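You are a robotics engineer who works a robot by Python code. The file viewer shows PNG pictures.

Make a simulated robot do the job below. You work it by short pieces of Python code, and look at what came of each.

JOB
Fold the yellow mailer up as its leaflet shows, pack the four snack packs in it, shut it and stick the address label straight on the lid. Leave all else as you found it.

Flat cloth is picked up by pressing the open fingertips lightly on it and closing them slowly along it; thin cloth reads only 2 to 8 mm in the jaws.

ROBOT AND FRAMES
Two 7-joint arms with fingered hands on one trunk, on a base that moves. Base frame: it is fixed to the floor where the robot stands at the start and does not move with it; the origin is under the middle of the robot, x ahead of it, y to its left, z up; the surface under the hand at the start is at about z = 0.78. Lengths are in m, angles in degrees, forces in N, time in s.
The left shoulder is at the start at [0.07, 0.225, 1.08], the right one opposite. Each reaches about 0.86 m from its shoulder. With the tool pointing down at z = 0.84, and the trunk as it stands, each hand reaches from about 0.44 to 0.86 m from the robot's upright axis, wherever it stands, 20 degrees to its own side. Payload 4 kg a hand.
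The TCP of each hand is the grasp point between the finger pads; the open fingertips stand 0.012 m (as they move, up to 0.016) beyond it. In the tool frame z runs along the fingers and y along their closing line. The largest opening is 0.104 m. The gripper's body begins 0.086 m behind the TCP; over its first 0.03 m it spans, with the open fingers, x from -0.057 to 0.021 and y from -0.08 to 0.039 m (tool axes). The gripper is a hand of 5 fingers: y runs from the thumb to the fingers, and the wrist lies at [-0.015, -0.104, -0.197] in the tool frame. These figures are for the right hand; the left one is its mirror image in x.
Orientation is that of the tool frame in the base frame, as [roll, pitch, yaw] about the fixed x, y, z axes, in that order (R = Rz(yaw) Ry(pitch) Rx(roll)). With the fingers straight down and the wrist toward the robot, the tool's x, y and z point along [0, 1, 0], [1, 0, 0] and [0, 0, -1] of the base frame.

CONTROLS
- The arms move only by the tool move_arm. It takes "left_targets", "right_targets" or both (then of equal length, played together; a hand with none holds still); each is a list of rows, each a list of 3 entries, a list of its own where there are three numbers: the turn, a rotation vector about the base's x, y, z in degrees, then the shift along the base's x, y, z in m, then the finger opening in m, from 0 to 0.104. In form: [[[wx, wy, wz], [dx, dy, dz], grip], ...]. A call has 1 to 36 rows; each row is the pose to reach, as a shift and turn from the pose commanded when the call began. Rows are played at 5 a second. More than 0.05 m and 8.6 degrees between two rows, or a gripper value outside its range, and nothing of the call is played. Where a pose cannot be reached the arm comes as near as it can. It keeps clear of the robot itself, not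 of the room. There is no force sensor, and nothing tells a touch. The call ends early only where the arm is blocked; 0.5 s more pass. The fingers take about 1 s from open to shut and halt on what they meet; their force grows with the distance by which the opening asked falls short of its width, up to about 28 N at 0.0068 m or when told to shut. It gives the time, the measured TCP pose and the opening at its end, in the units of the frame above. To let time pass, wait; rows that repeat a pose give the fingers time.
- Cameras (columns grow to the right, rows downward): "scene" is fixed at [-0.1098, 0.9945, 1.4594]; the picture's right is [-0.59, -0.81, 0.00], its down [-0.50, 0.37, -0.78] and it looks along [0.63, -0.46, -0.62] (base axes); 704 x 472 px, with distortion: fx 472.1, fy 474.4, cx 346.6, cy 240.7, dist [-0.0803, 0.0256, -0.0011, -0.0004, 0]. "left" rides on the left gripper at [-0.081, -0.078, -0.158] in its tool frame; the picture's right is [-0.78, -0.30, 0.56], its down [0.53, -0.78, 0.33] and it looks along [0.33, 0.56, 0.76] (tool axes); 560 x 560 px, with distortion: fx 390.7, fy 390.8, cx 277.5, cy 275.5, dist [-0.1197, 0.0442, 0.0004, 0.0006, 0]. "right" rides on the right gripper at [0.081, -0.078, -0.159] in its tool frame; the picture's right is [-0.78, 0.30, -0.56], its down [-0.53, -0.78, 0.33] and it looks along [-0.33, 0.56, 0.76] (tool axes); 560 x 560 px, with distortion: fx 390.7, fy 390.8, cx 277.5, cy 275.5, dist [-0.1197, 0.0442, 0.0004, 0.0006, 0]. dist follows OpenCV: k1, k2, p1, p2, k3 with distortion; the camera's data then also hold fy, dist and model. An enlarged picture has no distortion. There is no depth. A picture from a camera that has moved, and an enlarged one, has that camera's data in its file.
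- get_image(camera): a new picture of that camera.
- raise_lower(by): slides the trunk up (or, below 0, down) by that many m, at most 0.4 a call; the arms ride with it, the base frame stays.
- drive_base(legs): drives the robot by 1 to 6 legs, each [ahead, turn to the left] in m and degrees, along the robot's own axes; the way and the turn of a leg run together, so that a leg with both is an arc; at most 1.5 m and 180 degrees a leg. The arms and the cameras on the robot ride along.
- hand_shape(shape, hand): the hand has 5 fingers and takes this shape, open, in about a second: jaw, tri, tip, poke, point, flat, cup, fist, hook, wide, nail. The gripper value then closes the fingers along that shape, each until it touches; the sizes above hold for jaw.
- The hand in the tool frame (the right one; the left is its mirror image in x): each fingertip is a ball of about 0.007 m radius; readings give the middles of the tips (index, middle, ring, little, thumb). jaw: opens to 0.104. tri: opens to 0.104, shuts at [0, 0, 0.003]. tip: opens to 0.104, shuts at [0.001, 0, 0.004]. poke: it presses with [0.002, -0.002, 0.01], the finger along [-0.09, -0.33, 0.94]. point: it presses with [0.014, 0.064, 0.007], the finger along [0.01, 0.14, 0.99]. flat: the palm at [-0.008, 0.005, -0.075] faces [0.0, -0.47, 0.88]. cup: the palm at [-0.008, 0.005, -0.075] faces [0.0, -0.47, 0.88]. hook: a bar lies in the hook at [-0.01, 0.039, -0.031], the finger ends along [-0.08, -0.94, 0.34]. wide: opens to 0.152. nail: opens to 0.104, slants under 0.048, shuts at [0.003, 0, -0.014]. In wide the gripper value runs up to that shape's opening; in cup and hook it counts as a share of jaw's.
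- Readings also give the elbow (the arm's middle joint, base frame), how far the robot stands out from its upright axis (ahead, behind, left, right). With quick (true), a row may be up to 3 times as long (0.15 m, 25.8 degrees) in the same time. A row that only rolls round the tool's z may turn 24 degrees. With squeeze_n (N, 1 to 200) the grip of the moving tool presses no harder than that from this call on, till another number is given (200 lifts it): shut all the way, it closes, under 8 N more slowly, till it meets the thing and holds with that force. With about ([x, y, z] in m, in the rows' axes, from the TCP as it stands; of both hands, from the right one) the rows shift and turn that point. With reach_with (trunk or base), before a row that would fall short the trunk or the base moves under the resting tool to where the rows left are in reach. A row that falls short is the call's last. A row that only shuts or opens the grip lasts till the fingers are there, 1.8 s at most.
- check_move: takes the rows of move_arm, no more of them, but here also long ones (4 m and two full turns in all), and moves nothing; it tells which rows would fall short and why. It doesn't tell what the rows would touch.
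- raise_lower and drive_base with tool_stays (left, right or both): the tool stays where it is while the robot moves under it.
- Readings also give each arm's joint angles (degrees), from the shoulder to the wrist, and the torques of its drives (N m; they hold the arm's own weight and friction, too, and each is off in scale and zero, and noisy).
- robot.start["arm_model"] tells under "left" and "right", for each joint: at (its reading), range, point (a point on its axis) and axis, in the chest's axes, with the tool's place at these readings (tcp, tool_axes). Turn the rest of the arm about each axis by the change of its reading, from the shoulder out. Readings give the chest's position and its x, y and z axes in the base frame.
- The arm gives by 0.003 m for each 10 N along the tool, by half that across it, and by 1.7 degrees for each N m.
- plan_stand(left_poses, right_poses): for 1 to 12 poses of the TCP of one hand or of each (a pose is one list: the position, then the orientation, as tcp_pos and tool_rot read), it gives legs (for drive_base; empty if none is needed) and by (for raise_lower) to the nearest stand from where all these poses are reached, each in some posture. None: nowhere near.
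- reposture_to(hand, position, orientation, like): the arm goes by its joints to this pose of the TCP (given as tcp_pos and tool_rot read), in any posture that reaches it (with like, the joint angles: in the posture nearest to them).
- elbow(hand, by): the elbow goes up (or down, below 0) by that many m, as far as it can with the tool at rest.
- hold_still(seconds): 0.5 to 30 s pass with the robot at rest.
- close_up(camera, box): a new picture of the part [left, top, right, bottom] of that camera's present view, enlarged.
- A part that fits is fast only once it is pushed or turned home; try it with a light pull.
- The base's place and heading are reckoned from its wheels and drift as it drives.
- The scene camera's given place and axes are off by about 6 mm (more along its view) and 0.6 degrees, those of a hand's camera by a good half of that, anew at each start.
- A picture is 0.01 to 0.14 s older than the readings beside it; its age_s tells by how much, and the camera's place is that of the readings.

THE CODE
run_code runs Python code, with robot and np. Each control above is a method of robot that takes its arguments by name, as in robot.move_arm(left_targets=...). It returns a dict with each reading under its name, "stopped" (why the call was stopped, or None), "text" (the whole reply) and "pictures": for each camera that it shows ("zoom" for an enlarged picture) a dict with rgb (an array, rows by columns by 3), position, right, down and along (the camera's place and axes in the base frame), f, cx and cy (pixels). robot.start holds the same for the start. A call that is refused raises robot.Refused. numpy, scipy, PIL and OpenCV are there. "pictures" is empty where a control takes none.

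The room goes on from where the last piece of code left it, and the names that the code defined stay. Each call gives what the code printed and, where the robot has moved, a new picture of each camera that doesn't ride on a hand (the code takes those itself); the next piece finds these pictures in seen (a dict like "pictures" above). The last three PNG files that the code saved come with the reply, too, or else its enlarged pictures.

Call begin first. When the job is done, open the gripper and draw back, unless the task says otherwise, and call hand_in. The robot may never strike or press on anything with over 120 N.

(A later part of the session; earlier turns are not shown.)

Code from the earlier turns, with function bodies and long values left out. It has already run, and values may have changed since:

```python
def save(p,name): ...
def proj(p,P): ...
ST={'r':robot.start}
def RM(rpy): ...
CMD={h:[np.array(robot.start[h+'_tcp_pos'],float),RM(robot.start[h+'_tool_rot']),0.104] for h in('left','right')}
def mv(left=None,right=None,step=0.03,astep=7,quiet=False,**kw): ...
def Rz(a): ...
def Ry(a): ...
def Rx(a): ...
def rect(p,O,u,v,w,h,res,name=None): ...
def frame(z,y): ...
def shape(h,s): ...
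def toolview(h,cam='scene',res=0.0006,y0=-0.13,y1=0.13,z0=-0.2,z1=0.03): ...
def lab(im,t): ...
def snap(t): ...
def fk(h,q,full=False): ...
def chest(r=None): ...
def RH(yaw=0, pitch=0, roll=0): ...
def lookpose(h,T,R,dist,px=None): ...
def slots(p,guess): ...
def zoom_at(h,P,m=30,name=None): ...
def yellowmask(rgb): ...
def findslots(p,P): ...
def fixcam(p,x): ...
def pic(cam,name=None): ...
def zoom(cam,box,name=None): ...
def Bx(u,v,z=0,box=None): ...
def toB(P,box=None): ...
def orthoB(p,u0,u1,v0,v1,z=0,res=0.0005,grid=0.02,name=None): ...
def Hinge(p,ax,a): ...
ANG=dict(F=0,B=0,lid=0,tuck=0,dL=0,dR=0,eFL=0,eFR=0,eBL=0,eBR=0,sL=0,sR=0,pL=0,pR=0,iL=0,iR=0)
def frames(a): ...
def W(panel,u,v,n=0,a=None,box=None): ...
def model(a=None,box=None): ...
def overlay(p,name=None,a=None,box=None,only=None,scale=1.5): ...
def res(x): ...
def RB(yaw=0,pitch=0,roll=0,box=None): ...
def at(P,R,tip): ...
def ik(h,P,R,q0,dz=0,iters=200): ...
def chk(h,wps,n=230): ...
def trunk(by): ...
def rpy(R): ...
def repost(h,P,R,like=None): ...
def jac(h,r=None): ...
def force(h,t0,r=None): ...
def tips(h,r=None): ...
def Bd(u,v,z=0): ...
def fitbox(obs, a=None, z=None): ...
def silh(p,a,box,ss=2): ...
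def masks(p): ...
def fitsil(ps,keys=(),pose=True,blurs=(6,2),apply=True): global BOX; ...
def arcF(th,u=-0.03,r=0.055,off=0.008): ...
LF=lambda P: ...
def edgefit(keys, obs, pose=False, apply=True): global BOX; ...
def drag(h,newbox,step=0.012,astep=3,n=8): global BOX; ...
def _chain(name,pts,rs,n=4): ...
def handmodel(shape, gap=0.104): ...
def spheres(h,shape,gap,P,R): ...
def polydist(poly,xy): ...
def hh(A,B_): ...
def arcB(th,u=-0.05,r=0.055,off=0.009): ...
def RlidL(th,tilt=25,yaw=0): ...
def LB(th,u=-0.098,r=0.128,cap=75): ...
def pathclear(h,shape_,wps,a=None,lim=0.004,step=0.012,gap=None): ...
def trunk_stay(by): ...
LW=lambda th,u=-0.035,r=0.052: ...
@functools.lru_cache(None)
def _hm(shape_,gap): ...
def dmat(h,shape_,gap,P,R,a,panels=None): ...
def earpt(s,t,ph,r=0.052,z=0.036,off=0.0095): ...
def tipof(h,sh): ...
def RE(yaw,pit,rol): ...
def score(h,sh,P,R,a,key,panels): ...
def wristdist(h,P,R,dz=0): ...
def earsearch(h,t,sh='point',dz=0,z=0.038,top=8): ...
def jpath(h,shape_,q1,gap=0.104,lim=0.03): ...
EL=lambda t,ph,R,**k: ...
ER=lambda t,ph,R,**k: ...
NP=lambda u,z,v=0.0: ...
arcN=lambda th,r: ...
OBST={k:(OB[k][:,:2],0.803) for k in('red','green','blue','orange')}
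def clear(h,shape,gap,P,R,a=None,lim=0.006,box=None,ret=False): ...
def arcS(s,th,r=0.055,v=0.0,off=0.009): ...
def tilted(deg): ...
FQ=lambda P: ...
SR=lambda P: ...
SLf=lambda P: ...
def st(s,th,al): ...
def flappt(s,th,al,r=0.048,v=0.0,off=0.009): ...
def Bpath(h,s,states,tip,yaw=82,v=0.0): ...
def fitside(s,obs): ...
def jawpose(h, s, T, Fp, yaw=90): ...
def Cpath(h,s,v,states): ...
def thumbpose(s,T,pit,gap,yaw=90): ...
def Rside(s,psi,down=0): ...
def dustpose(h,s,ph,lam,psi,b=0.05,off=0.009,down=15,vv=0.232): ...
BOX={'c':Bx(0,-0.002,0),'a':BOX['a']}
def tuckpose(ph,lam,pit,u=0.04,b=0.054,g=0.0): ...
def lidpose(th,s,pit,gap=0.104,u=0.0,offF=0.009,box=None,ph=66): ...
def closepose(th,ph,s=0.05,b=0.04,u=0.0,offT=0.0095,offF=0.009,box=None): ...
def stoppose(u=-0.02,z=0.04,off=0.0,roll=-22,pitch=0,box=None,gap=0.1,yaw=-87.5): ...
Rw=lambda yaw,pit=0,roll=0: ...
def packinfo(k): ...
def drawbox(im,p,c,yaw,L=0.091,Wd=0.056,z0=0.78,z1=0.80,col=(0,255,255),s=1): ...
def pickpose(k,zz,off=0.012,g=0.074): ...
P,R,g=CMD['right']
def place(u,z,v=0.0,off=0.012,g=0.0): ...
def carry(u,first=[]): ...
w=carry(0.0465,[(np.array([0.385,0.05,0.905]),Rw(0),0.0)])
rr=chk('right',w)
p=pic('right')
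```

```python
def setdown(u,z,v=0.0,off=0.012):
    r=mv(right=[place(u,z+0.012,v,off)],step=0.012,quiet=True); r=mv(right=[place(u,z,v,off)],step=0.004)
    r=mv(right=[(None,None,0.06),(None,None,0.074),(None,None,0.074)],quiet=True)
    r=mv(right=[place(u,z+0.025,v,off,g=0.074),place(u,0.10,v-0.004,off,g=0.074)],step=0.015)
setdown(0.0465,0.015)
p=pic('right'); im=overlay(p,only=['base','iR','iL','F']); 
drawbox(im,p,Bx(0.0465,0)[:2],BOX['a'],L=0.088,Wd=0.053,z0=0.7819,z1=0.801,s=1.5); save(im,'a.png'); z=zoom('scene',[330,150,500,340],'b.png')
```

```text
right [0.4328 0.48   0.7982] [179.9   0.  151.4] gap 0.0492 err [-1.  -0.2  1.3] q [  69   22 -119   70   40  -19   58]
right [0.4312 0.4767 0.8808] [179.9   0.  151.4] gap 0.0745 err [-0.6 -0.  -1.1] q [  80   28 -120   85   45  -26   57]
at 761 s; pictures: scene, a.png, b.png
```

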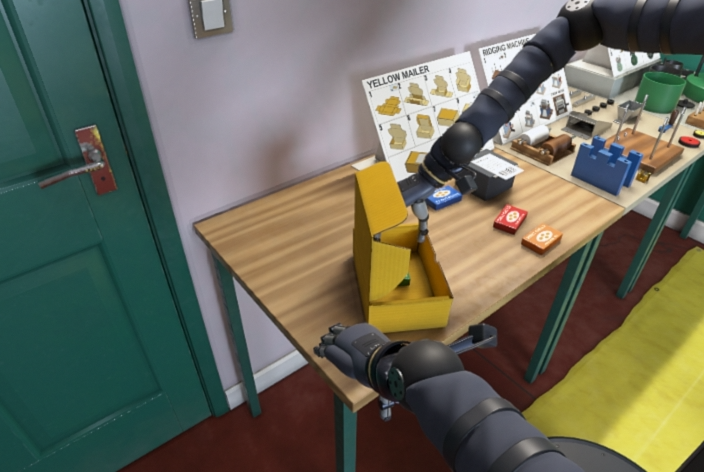

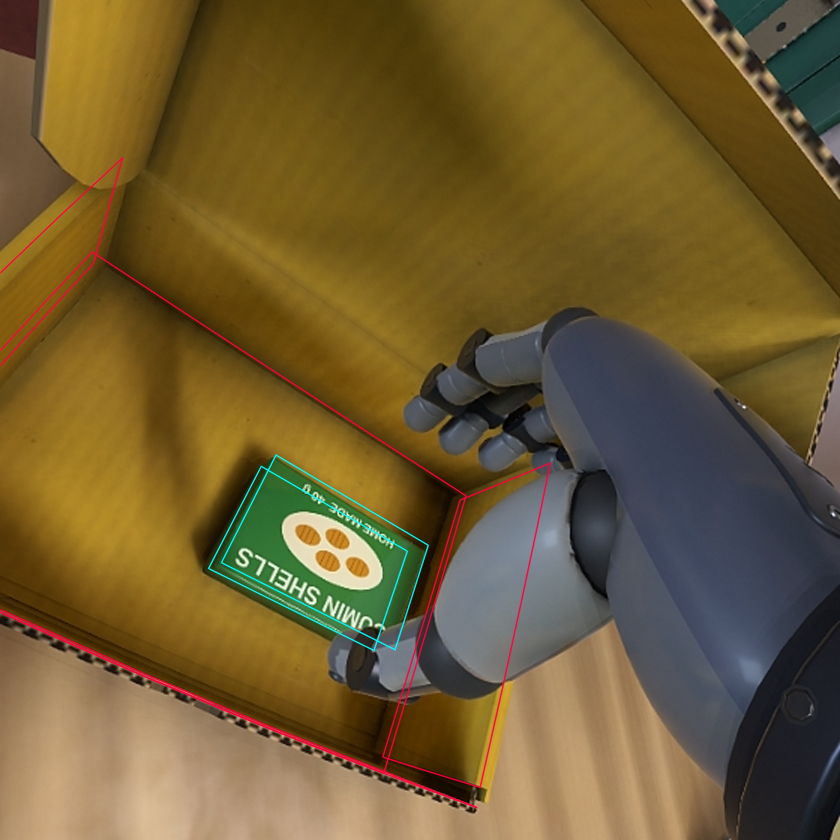

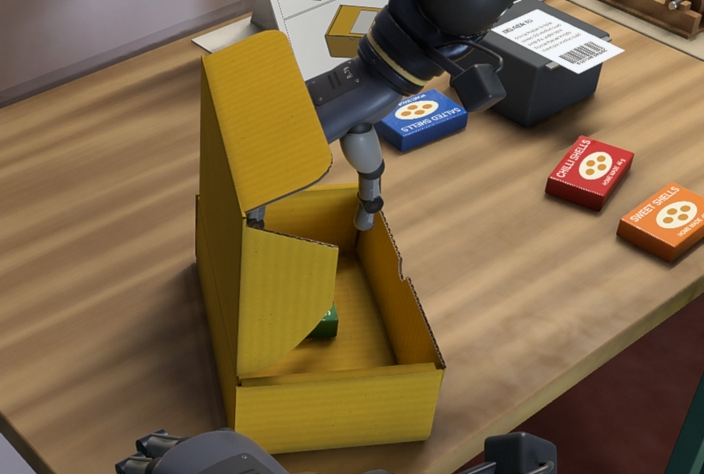

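```python
def fetch(k,u,via=None):
    w=[(Bx(u*0+0.02,-0.07,0.115),RB(0),0.074),(np.array([0.385,0.28,0.905]),Rw(40),0.074)]+(via or [])+[pickpose(k,0.89),pickpose(k,0.82)]
    pathclear('right','jaw',w,lim=0.006); rr=chk('right',w+[pickpose(k,0.795)])
    if 'every row' not in rr['text']: return False
    r=mv(right=w,step=0.03)
    if r.get('stopped'): return False
    pic('right','a.png')
    r=mv(right=pickpose(k,0.795),step=0.008)
    r=mv(right=[(None,None,0.0)],squeeze_n=9)
    P,R,g=CMD['right']
    r=mv(right=[(P+[0,0,0.02],R,0.0),(P+[0,0,0.10],R,0.0)],step=0.015)
    pic('right','b.png')
    return 0.045<r['right_finger_gap']<0.058
ok=fetch('red',-0.0465); print(ok)
if ok:
    del OBST['red']
    w=carry(-0.0465); pathclear('right','jaw',w,gap=0.055,lim=0.008); rr=chk('right',w)
    if 'every row' in rr['text']: r=mv(right=w,step=0.025)
    p=pic('right'); overlay(p,'c.png',only=['base','iR','iL','F'])
```

```text
right path 38 thumbT-red:14@37
right every row is in reach
right [0.4108 0.1312 0.8185] [179.8  -0.1 109. ] gap 0.074 err [-2.   1.  -1.5] q [  58   72 -115  107   -3  -38  106]
right [0.4118 0.1314 0.7933] [179.8  -0.1 109. ] gap 0.074 err [-1.   1.2 -1.7] q [  54   69 -113  102   -7  -37  110]
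right [0.4117 0.131  0.7936] [179.8  -0.1 109. ] gap 0.0509 err [-1.1  0.8 -1.4] q [  54   69 -113  102   -7  -37  110]
right [0.4125 0.1285 0.894 ] [179.7  -0.1 109. ] gap 0.0489 err [-0.3 -1.7 -1. ] q [  65   82 -111  118   11  -40   90]
True
right path 40 clear
right every row is in reach
right [0.3504 0.5232 0.8418] [179.9   0.  151. ] gap 0.0489 err [-0.9 -0.1 -0.1] q [  70   20 -114   86   29  -37   69]
at 775 s; pictures: scene, a.png, b.png, c.png
```

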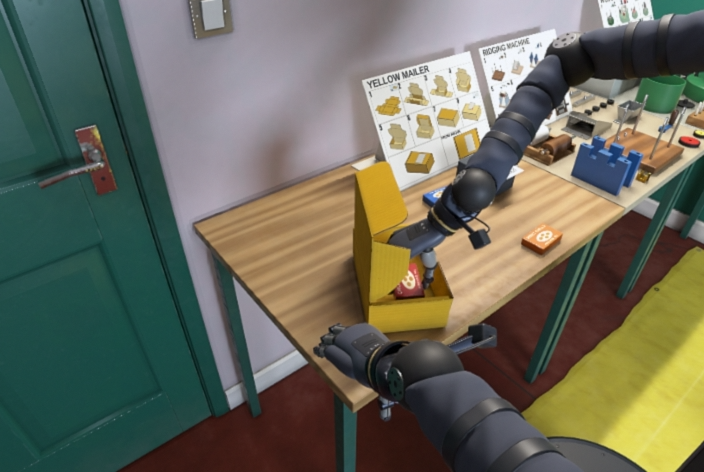

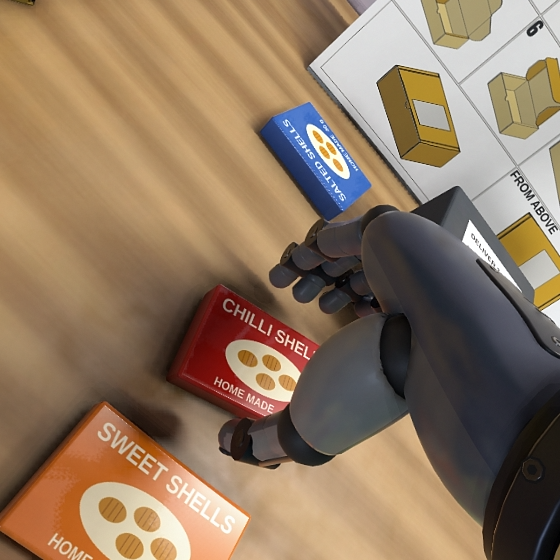

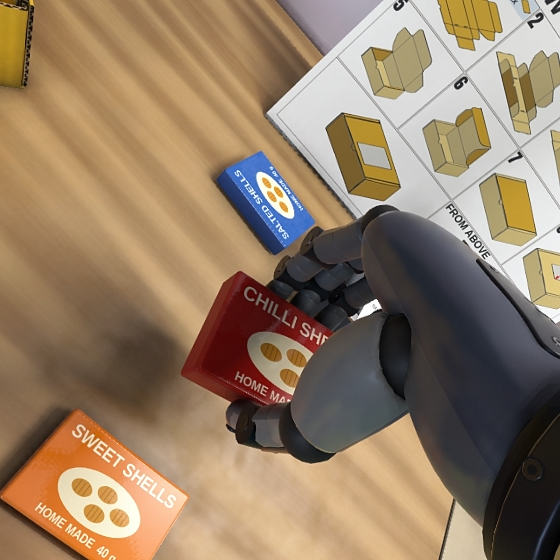

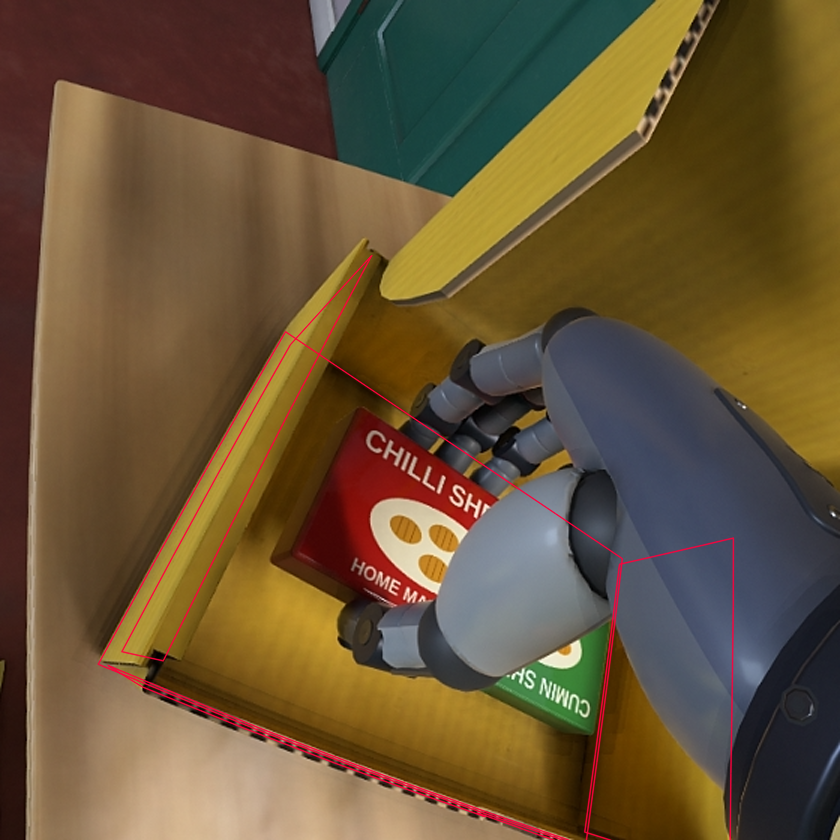

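```python
setdown(-0.0465,0.015)
p=pic('right'); im=overlay(p,only=['base','iR','iL','F']); 
for u in(-0.0465,0.0465): drawbox(im,p,Bx(u,0)[:2],BOX['a'],L=0.088,Wd=0.053,z0=0.7819,z1=0.801,s=1.5)
save(im,'a.png'); z=zoom('scene',[330,150,500,340],'b.png')
```

```text
right [0.3525 0.5238 0.7983] [179.9   0.  151. ] gap 0.0489 err [ 0.3 -1.2  1.4] q [  65   18 -114   78   26  -33   69]
right [0.35   0.5208 0.8807] [179.9   0.  151. ] gap 0.0765 err [-0.3 -0.7 -1.2] q [  75   22 -114   92   34  -40   69]
at 781 s; pictures: scene, a.png, b.png
```

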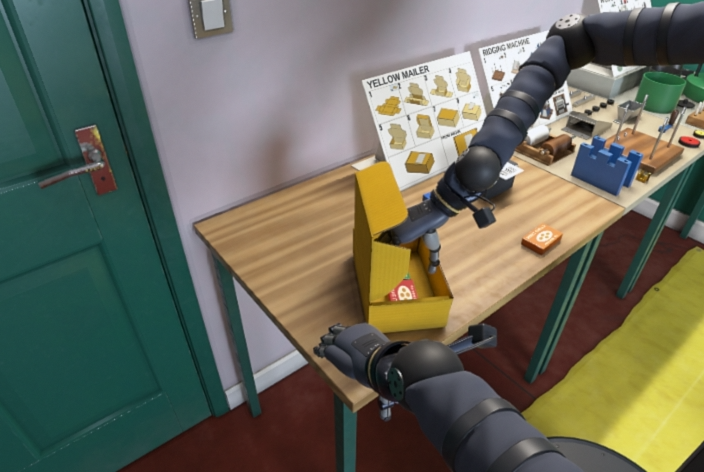

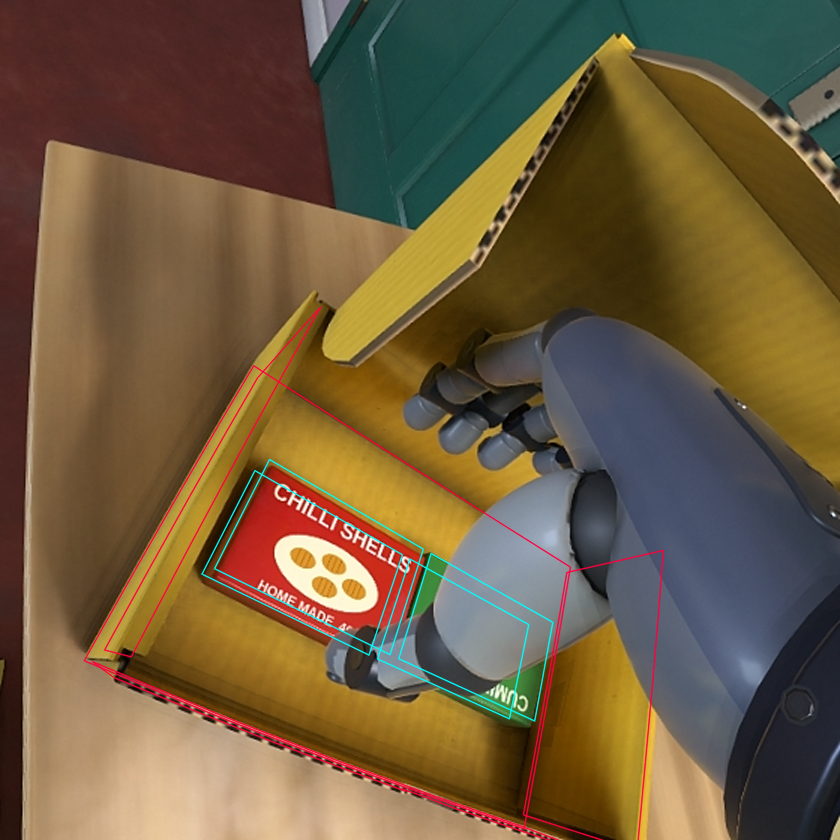

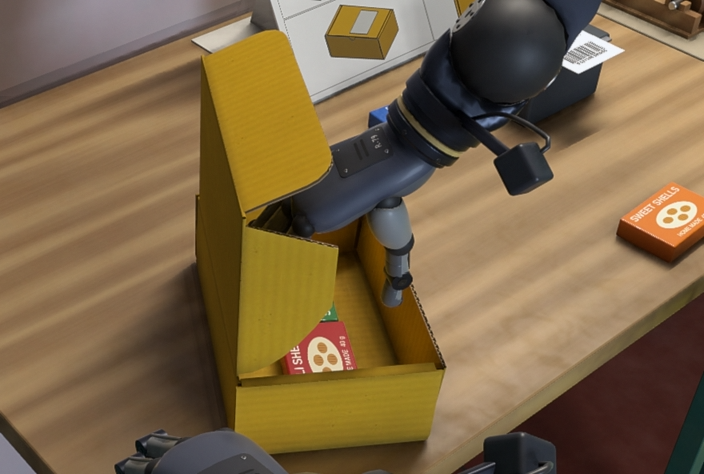

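```python
ok=fetch('orange',0.0465); print(ok)
if ok:
    del OBST['orange']
    w=carry(0.046); pathclear('right','jaw',w,gap=0.055,lim=0.008); rr=chk('right',w)
    if 'every row' in rr['text']:
        r=mv(right=w,step=0.025)
        if r['right_finger_gap']>0.045:
            setdown(0.046,0.0345)
    p=pic('right'); im=overlay(p,only=['base','iR','iL','F']); 
    drawbox(im,p,Bx(0.046,0)[:2],BOX['a'],L=0.088,Wd=0.053,z0=0.801,z1=0.82,s=1.5); save(im,'c.png')
```

```text
right path 42 thumbT-orange:14@41
right every row is in reach
right [0.3197 0.1329 0.8184] [179.9  -0.1  93.5] gap 0.0765 err [-1.3  0.5 -1.6] q [  49   70 -116  121   -9  -64  123]
right [0.3206 0.1323 0.7939] [179.9  -0.2  93.6] gap 0.0765 err [-0.4 -0.1 -1.1] q [  50   67 -119  117  -10  -63  127]
right [0.3207 0.1324 0.7938] [179.9  -0.1  93.6] gap 0.0539 err [-0.3  0.  -1.2] q [  50   67 -119  117  -10  -63  127]
right [0.319  0.1317 0.8938] [179.9  -0.1  93.5] gap 0.0477 err [-2.  -0.7 -1.2] q [  57   81 -114  134   -1  -66  113]
True
right path 37 clear
right every row is in reach
right [0.4322 0.4783 0.8402] [-179.8   -0.1  151.2] gap 0.0476 err [-0.2 -0.4 -1.7] q [  75   26 -119   79   42  -23   57]
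right [0.4326 0.48   0.8168] [-179.9    0.1  151. ] gap 0.0476 err [-0.7 -0.5  0.4] q [  72   24 -118   74   41  -22   57]
right [0.4302 0.4774 0.8803] [-179.8    0.1  151. ] gap 0.0742 err [-1.2  0.4 -1.6] q [  80   28 -120   86   45  -27   57]
at 799 s; pictures: scene, a.png, b.png, c.png
```

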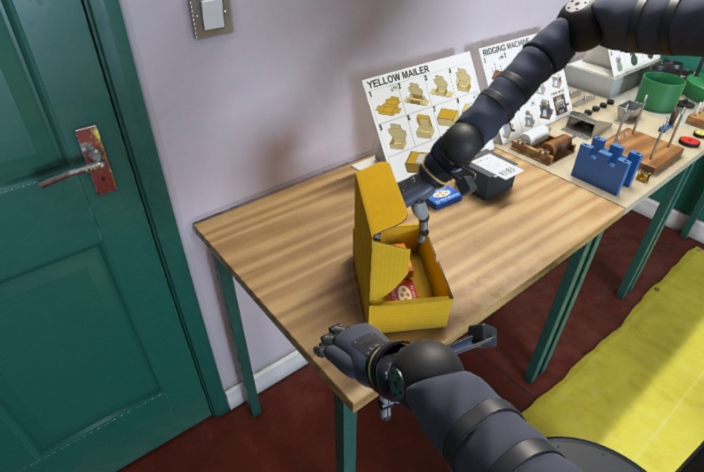

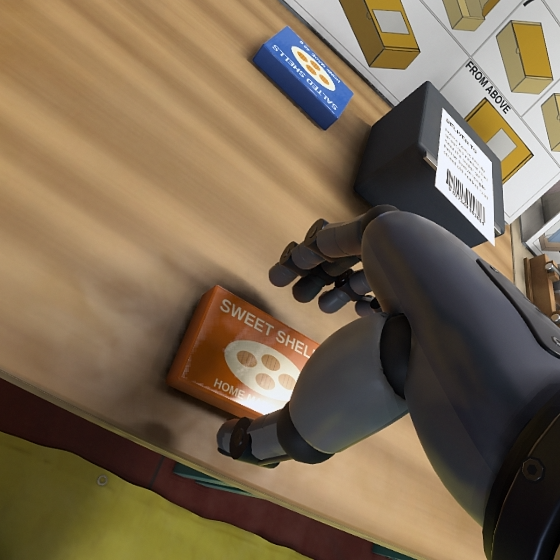

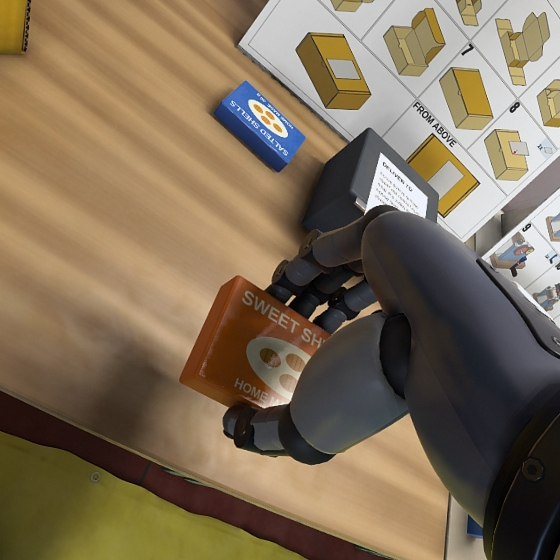

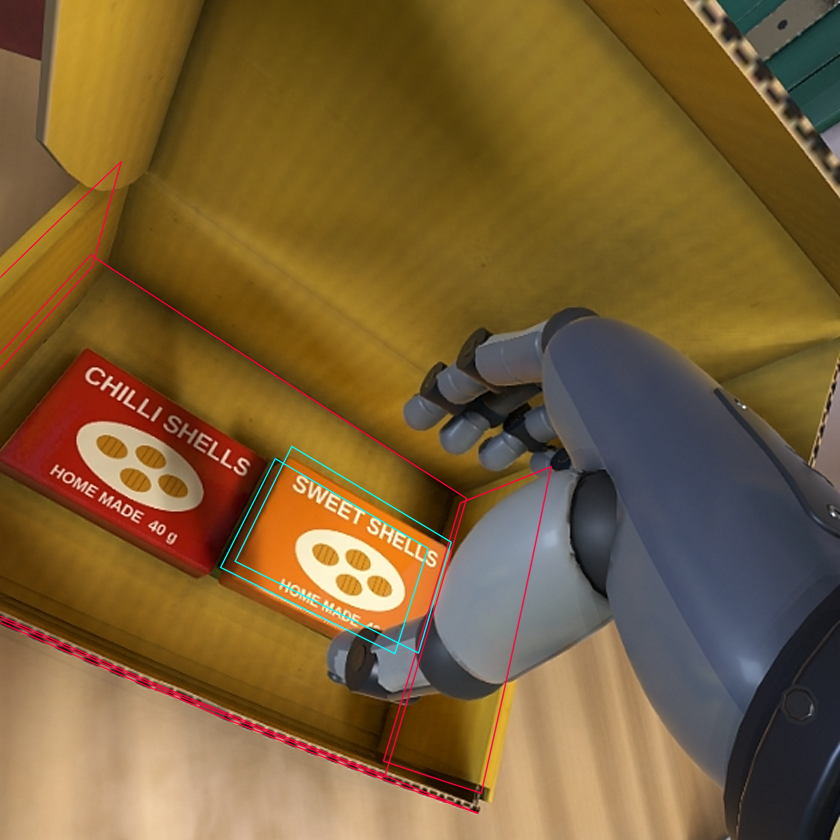

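```python
for zz in (0.795,0.84,0.89):
    w_=pickpose('blue',zz); print(zz,[(d,a,b) for d,a,b in clear('right','jaw',w_[2],w_[0],w_[1],lim=0.02,ret=True) if b not in('blue','table')])
ok=fetch('blue',0.0465,via=[(np.array([0.50,0.23,0.91]),Rw(5),0.074)]); print(ok)
zoom('scene',[380,100,560,240],'c.png')
```

```text
0.795 []
0.84 []
0.89 []
right path 44 thumbT-blue:14@43
right every row is in reach
right [0.5845 0.202  0.8183] [-179.8    0.1   86.6] gap 0.0743 err [-0.1  0.9 -1.7] q [  65   48 -107   74   32  -43   95]
right [0.583  0.2007 0.7945] [-179.8    0.1   86.4] gap 0.0743 err [-1.6 -0.4 -0.5] q [  62   46 -107   69   31  -40   96]
right [0.5828 0.2006 0.7946] [-179.8    0.    86.4] gap 0.0523 err [-1.8 -0.5 -0.4] q [  62   46 -107   69   31  -40   97]
right [0.5835 0.2014 0.8947] [-179.9    0.    86.4] gap 0.0502 err [-1.1  0.3 -0.3] q [  74   55 -107   85   38  -50   90]
True
at 808 s; pictures: scene, a.png, b.png, c.png
```

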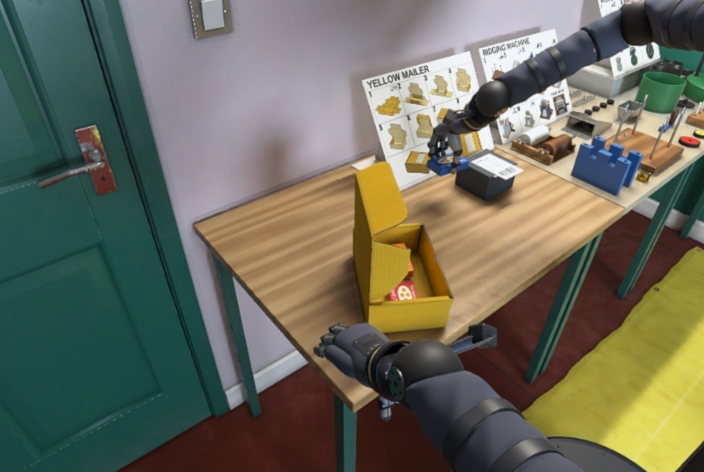

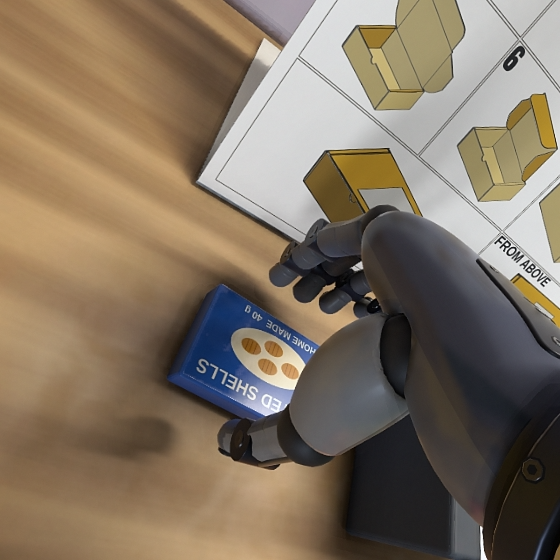

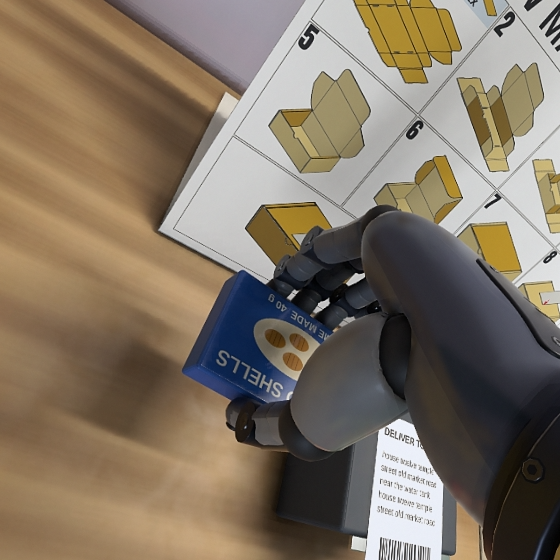

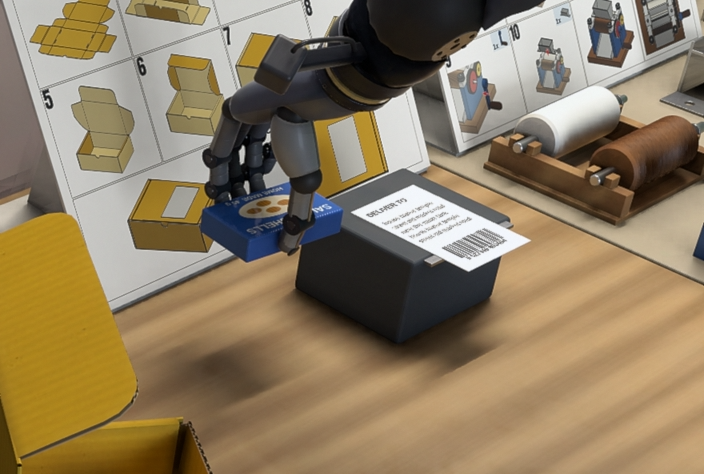

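```python
del OBST['blue']
w=carry(-0.0475,[(np.array([0.50,0.23,0.905]),Rw(5),0.0)]); pathclear('right','jaw',w,gap=0.055,lim=0.008); rr=chk('right',w)
if 'every row' in rr['text']:
    r=mv(right=w,step=0.025)
    pic('right','b.png')
    if r['right_finger_gap']>0.045:
        setdown(-0.0475,0.0345)
p=pic('right'); im=overlay(p,only=['base','iR','iL','F']); 
for u in(-0.0465,0.0465): drawbox(im,p,Bx(u,0)[:2],BOX['a'],L=0.088,Wd=0.053,z0=0.801,z1=0.82,s=1.5)
save(im,'c.png')
```

```text
right path 46 clear
right every row is in reach
right [0.3484 0.5226 0.8397] [-179.9    0.   151.2] gap 0.0503 err [-2.  -1.1 -2.2] q [  69   21 -113   86   30  -37   68]
right [0.3497 0.5263 0.817 ] [-180.     0.   151.2] gap 0.0497 err [-1.7  0.8  0.6] q [  66   19 -113   82   28  -35   68]
right [0.3477 0.5225 0.8799] [-180.    0.  151.] gap 0.0751 err [-1.7  0.5 -2. ] q [  74   23 -112   93   34  -40   67]
at 818 s; pictures: scene, b.png, c.png
```

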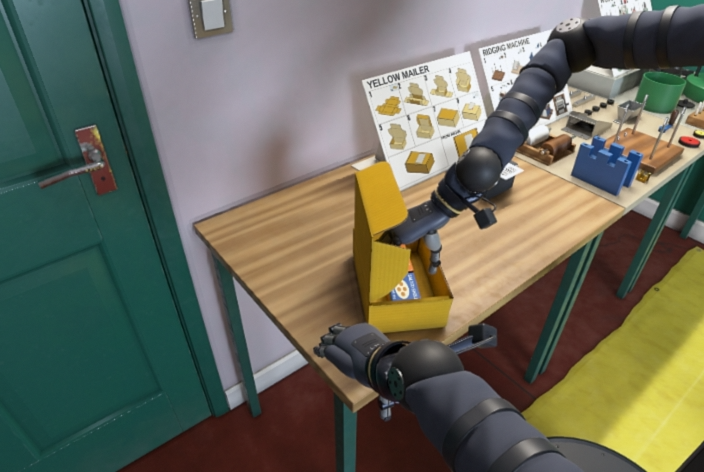

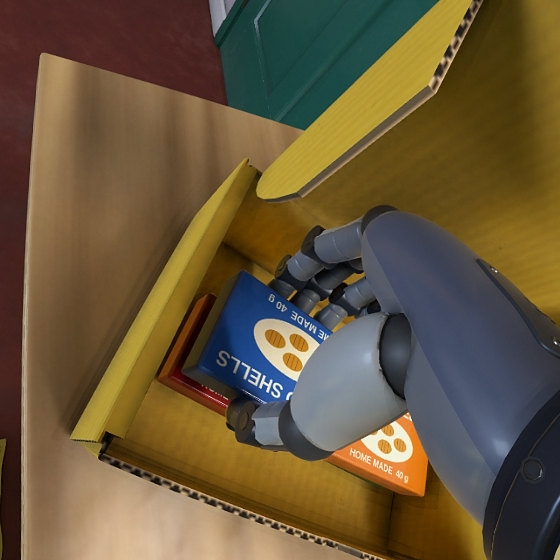

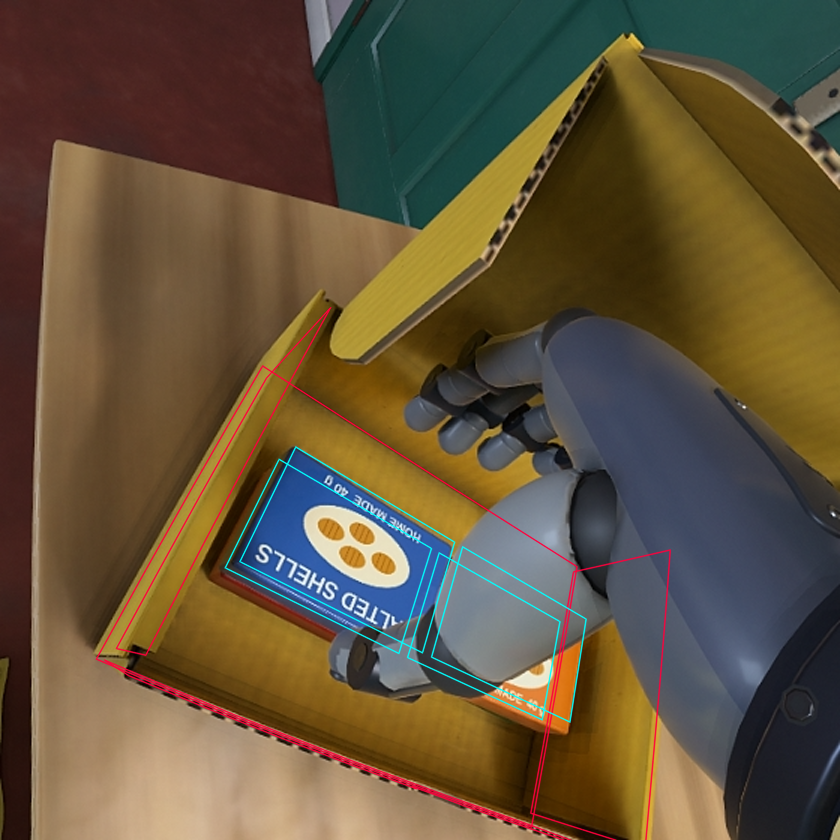

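```python
w=[(Bx(-0.05,-0.07,0.115),RB(0),0.074),(Bx(-0.024,-0.14,0.11),RB(0,10),0.074)]
pathclear('right','jaw',w); r=mv(right=w)
pL=pic('right'); 
w=[(Bx(0.185,-0.15,0.11),RB(0,10),0.074)]; pathclear('right','jaw',w); r=mv(right=w)
pR=pic('right'); z=zoom('scene',[330,150,500,340])
fitsil([z,pL,pR],['lid','tuck','F'],pose=True)
overlay(pL,'a.png',only=['dL','dR','iL','iR','F','tuck']); overlay(pR,'b.png',only=['dL','dR','iL','iR','F','tuck']); overlay(z,'c.png')
```

```text
right path 13 clear
right [0.3154 0.3864 0.8924] [170.1  -0.1 151.3] gap 0.0753 err [0.3 0.7 0.5] q [  64   51 -111  119    0  -41   79]
right path 18 clear
right [0.4937 0.2757 0.8922] [170.2  -0.2 151.3] gap 0.0753 err [ 0.3 -0.6  0.3] q [  82   59 -126   92   16   -2   68]
box [0.4024 0.4973 0.7819] 61.31 {'lid': np.float64(1.6), 'tuck': np.float64(67.3), 'F': np.float64(109.6)} res 6946.4
at 822 s; pictures: scene, a.png, b.png, c.png
```

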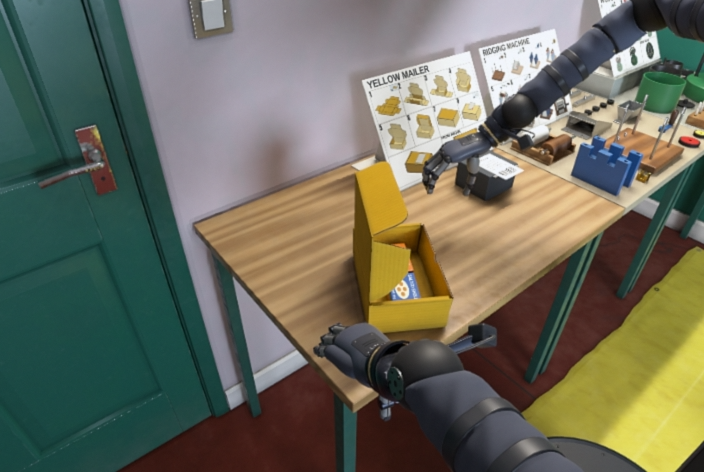

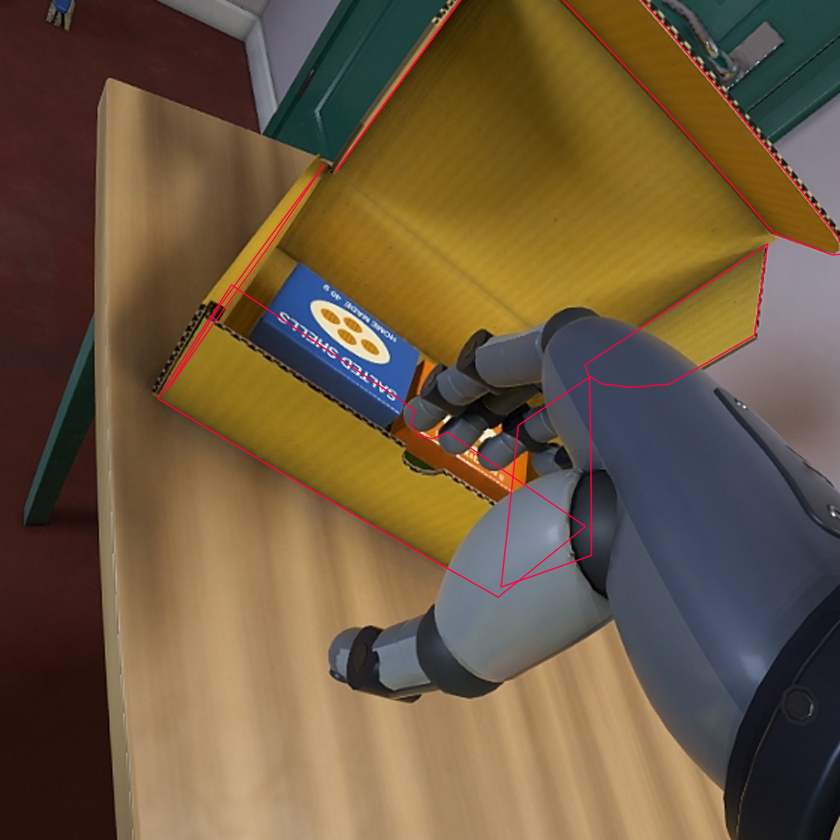

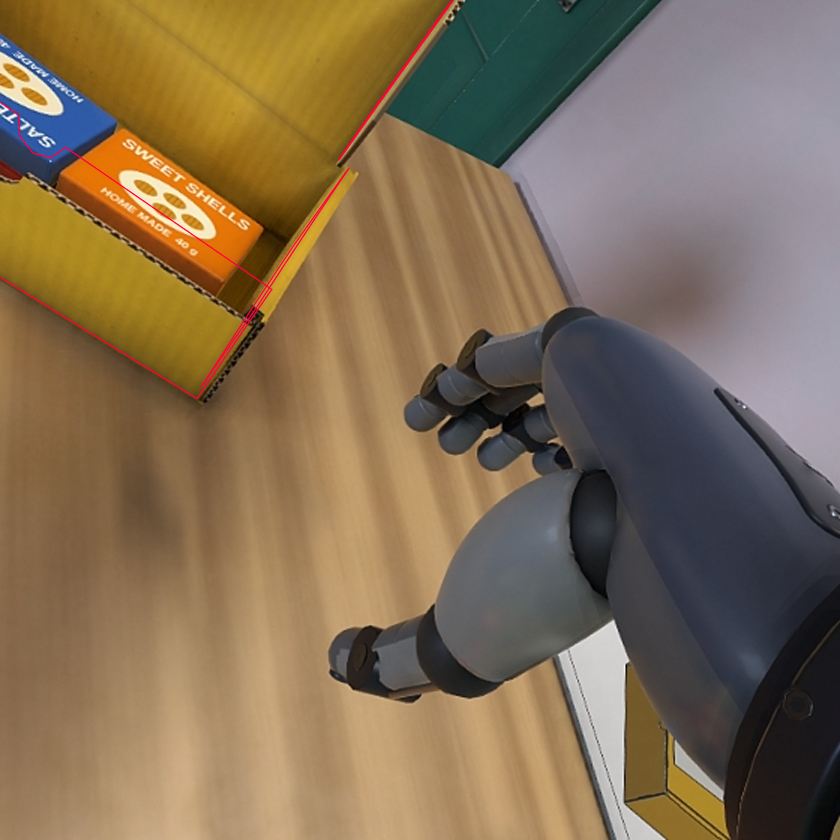

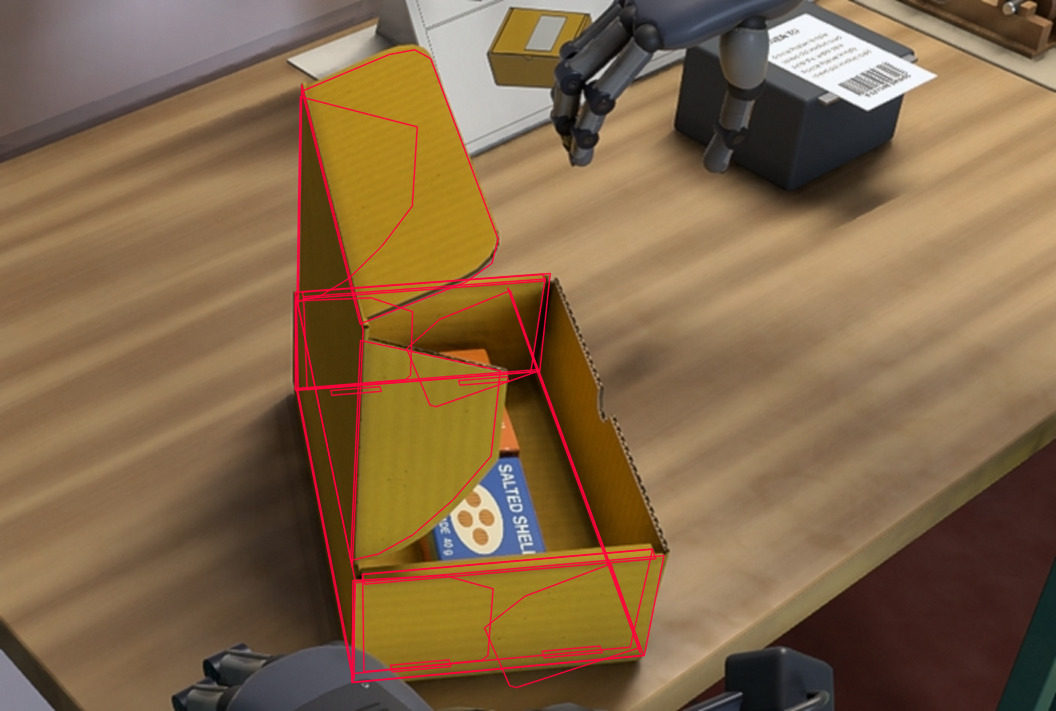

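```python
ANG['F']=86
w=[(Bx(0.185,-0.15,0.16),RB(0,14),0.074)]; r=mv(right=w)
pR=pic('right'); 
M=model()
uv=proj(pR,np.vstack([M['dR'],M['iR'][:]])); print(np.round(uv).tolist())
c0=proj(pR,Bx(0.105,0.03,0.11)); print(c0)
zz=zoom('right',[c0[0]-110,max(0,c0[1]-110),c0[0]+110,max(0,c0[1]-110)+220],'a.png'); overlay(zz,'b.png',only=['dR','iR','pR'])
```

```text
right [0.4922 0.2762 0.9418] [165.8   0.1 151.2] gap 0.0753 err [-0.4 -0.7 -0.1] q [  88   65 -127   99   17   -2   67]
[[191.0, 155.0], [188.0, 160.0], [188.0, 159.0], [193.0, 152.0], [203.0, 138.0], [239.0, 86.0], [273.0, 40.0], [135.0, 255.0], [105.0, 299.0], [163.0, 209.0], [194.0, 164.0]]
[195.48   151.2269]
at 823 s; pictures: scene, a.png, b.png
```

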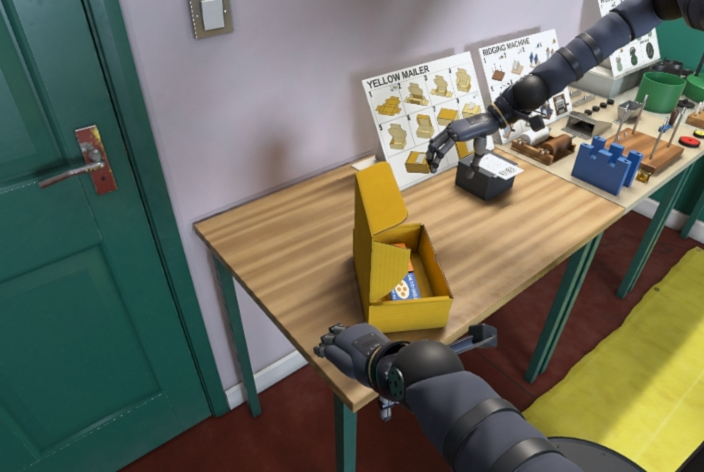

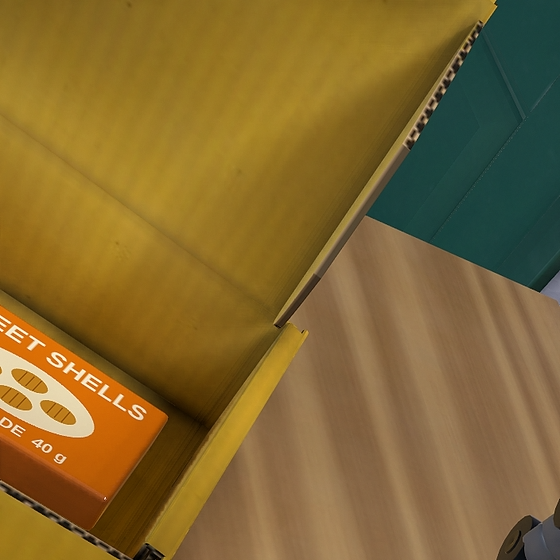

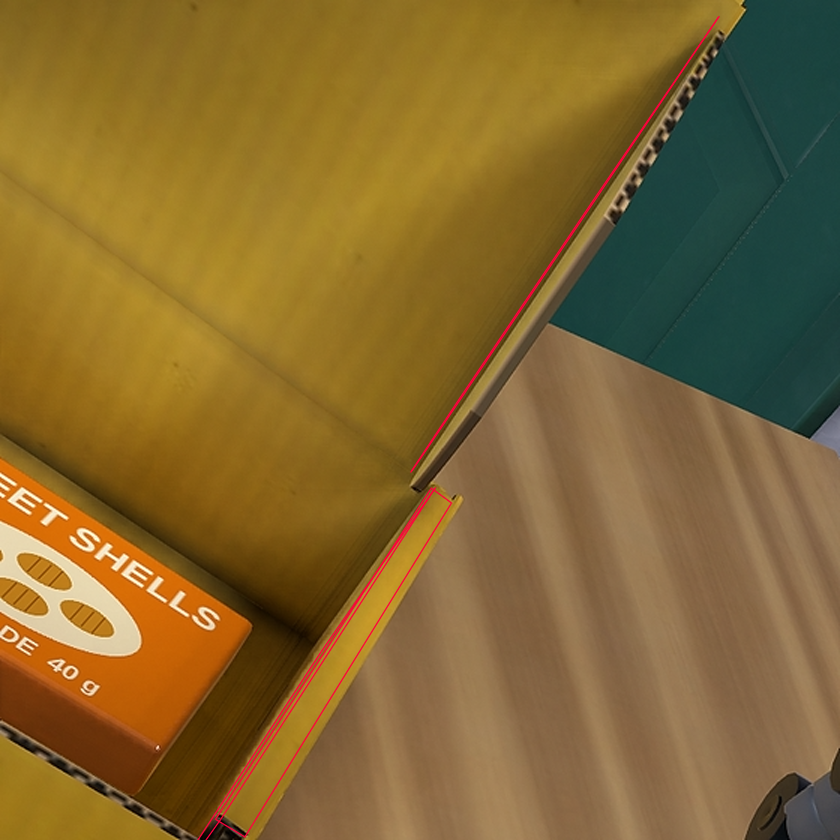

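```python
def thumbdrive(th,ph,pit,gap=0.068,b=0.04,u=0.0,offT=0.0095):
    a=dict(ANG,lid=th,tuck=ph); R=RB(0,pit)
    return (at(W('tuck',u,0.291+b,-offT,a=a),R,[0,-(gap/2+0.0078),0.0025]),R,gap),a
q0=np.array(ST['r']['right_joint angles'])
PH1=[(2,67,-23),(12,71,-23),(22,75,-23),(33,77,-23)]
for s in PH1:
    w_,a=thumbdrive(*s); q,e=ik('right',w_[0],w_[1],np.array([85,20,-95,70,85,-60,20.])); print(s,np.round(toB(w_[0]),3),np.round(q),round(e,1),clear('right','jaw',w_[2],w_[0],w_[1],a=a,lim=0.015))
for s in [(38,78),(45,80)]:
    w_,a,pit=closepose(*s); print(s,np.round(toB(w_[0]),3),round(pit),round(w_[2],3))
w0=thumbdrive(*PH1[0])[0]
w=[(Bx(0.12,-0.12,0.26),RB(0,0),0.068),(Bx(0.02,-0.02,0.31),RB(0,-18),0.068),(w0[0]+[0,0,0.05],w0[1],0.068),(w0[0]+[0,0,0.012],w0[1],0.068)]
pathclear('right','jaw',w,lim=0.01); rr=chk('right',w+[thumbdrive(*s)[0] for s in PH1])
if 'every row' in rr['text']: r=mv(right=w,step=0.025); print(r['right_elbow'])
SB2=[310,110,520,345]
z=zoom('scene',SB2); overlay(z,'a.png'); p=pic('right'); overlay(p,'b.png')
```

```text
(2, 67, -23) [0.    0.079 0.225] [ 84.   6. -97.  53.  87. -67.  13.] 0.0 thumbT-tuck:-1
(12, 71, -23) [0.    0.049 0.213] [ 84.  12. -98.  64.  84. -66.  19.] 0.0 thumbT-tuck:-1
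(22, 75, -23) [-0.     0.023  0.197] [  83.   16. -100.   72.   82.  -64.   23.] 0.0 thumbT-tuck:-1 indexT-lid:14 middleT-lid:14
(33, 77, -23) [ 0.    -0.002  0.175] [  82.   20. -101.   77.   79.  -62.   26.] 0.0 thumbT-tuck:-1 indexT-lid:1 middleT-lid:1 ringT-lid:4
(38, 78) [ 0.    -0.011  0.168] -18 0.066
(45, 80) [-0.    -0.022  0.156] -10 0.065
right path 37 thumbT-tuck:10@36
right every row is in reach
right [0.4407 0.5638 1.0174] [-156.9   -0.3  151.4] gap 0.0703 err [ 0.5 -2.7 -1.2] q [  93    4 -116   54  106  -58   12]
[0.3342, 0.2667, 1.3283]
at 827 s; pictures: scene, a.png, b.png
```

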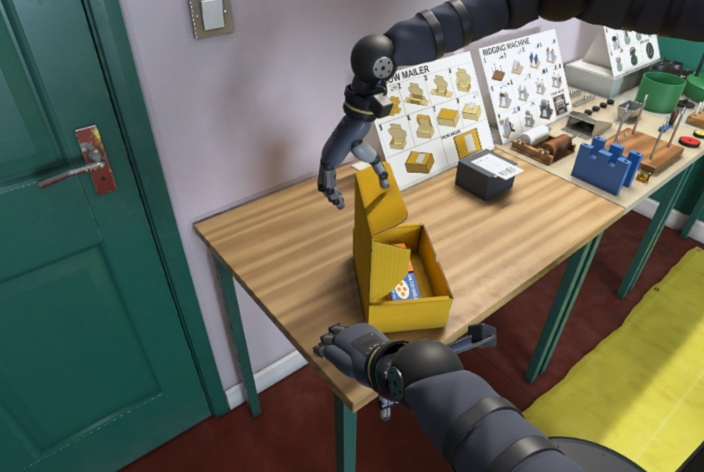

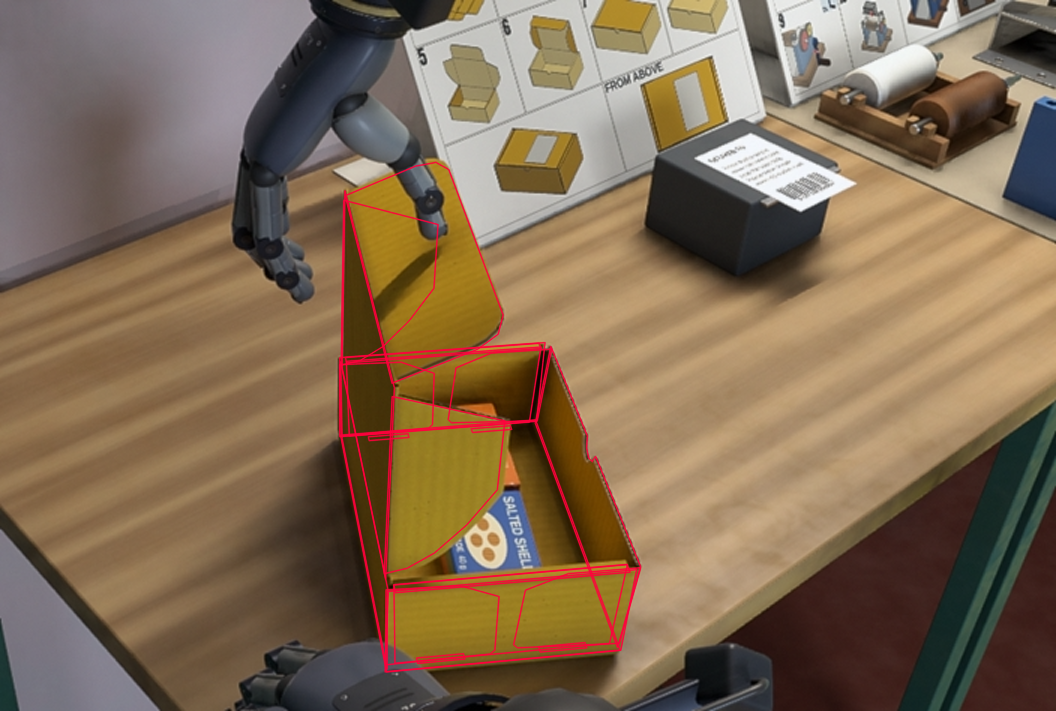

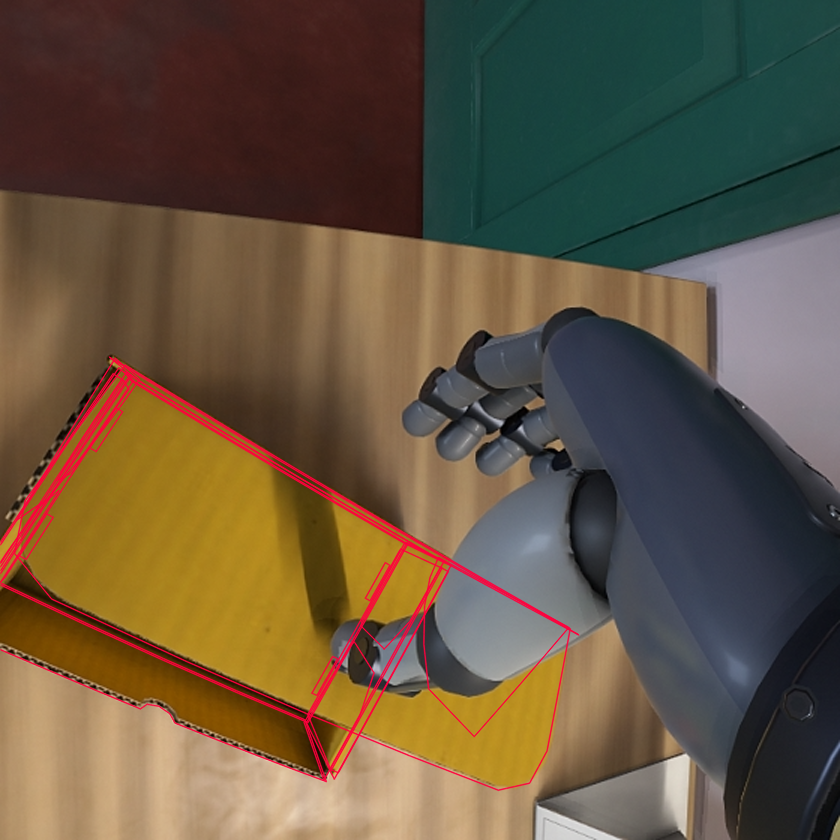

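```python
r=mv(right=[thumbdrive(*s)[0] for s in PH1[:3]],step=0.005)
ANG.update(lid=22,tuck=75)
z=zoom('scene',SB2); p=pic('right'); fitsil([z,p],['lid','tuck'],pose=True)
overlay(z,'a.png');  overlay(p,'b.png'); save(z,'c.png')
```

```text
right [0.4136 0.5169 0.9784] [-156.8   -0.1  151.4] gap 0.0689 err [ 0.3 -0.4 -0. ] q [  92   13 -118   71   96  -52   23]
box [0.4037 0.497  0.7819] 61.18 {'lid': np.float64(24.1), 'tuck': np.float64(72.2)} res 2364.3
at 830 s; pictures: scene, a.png, b.png, c.png
```

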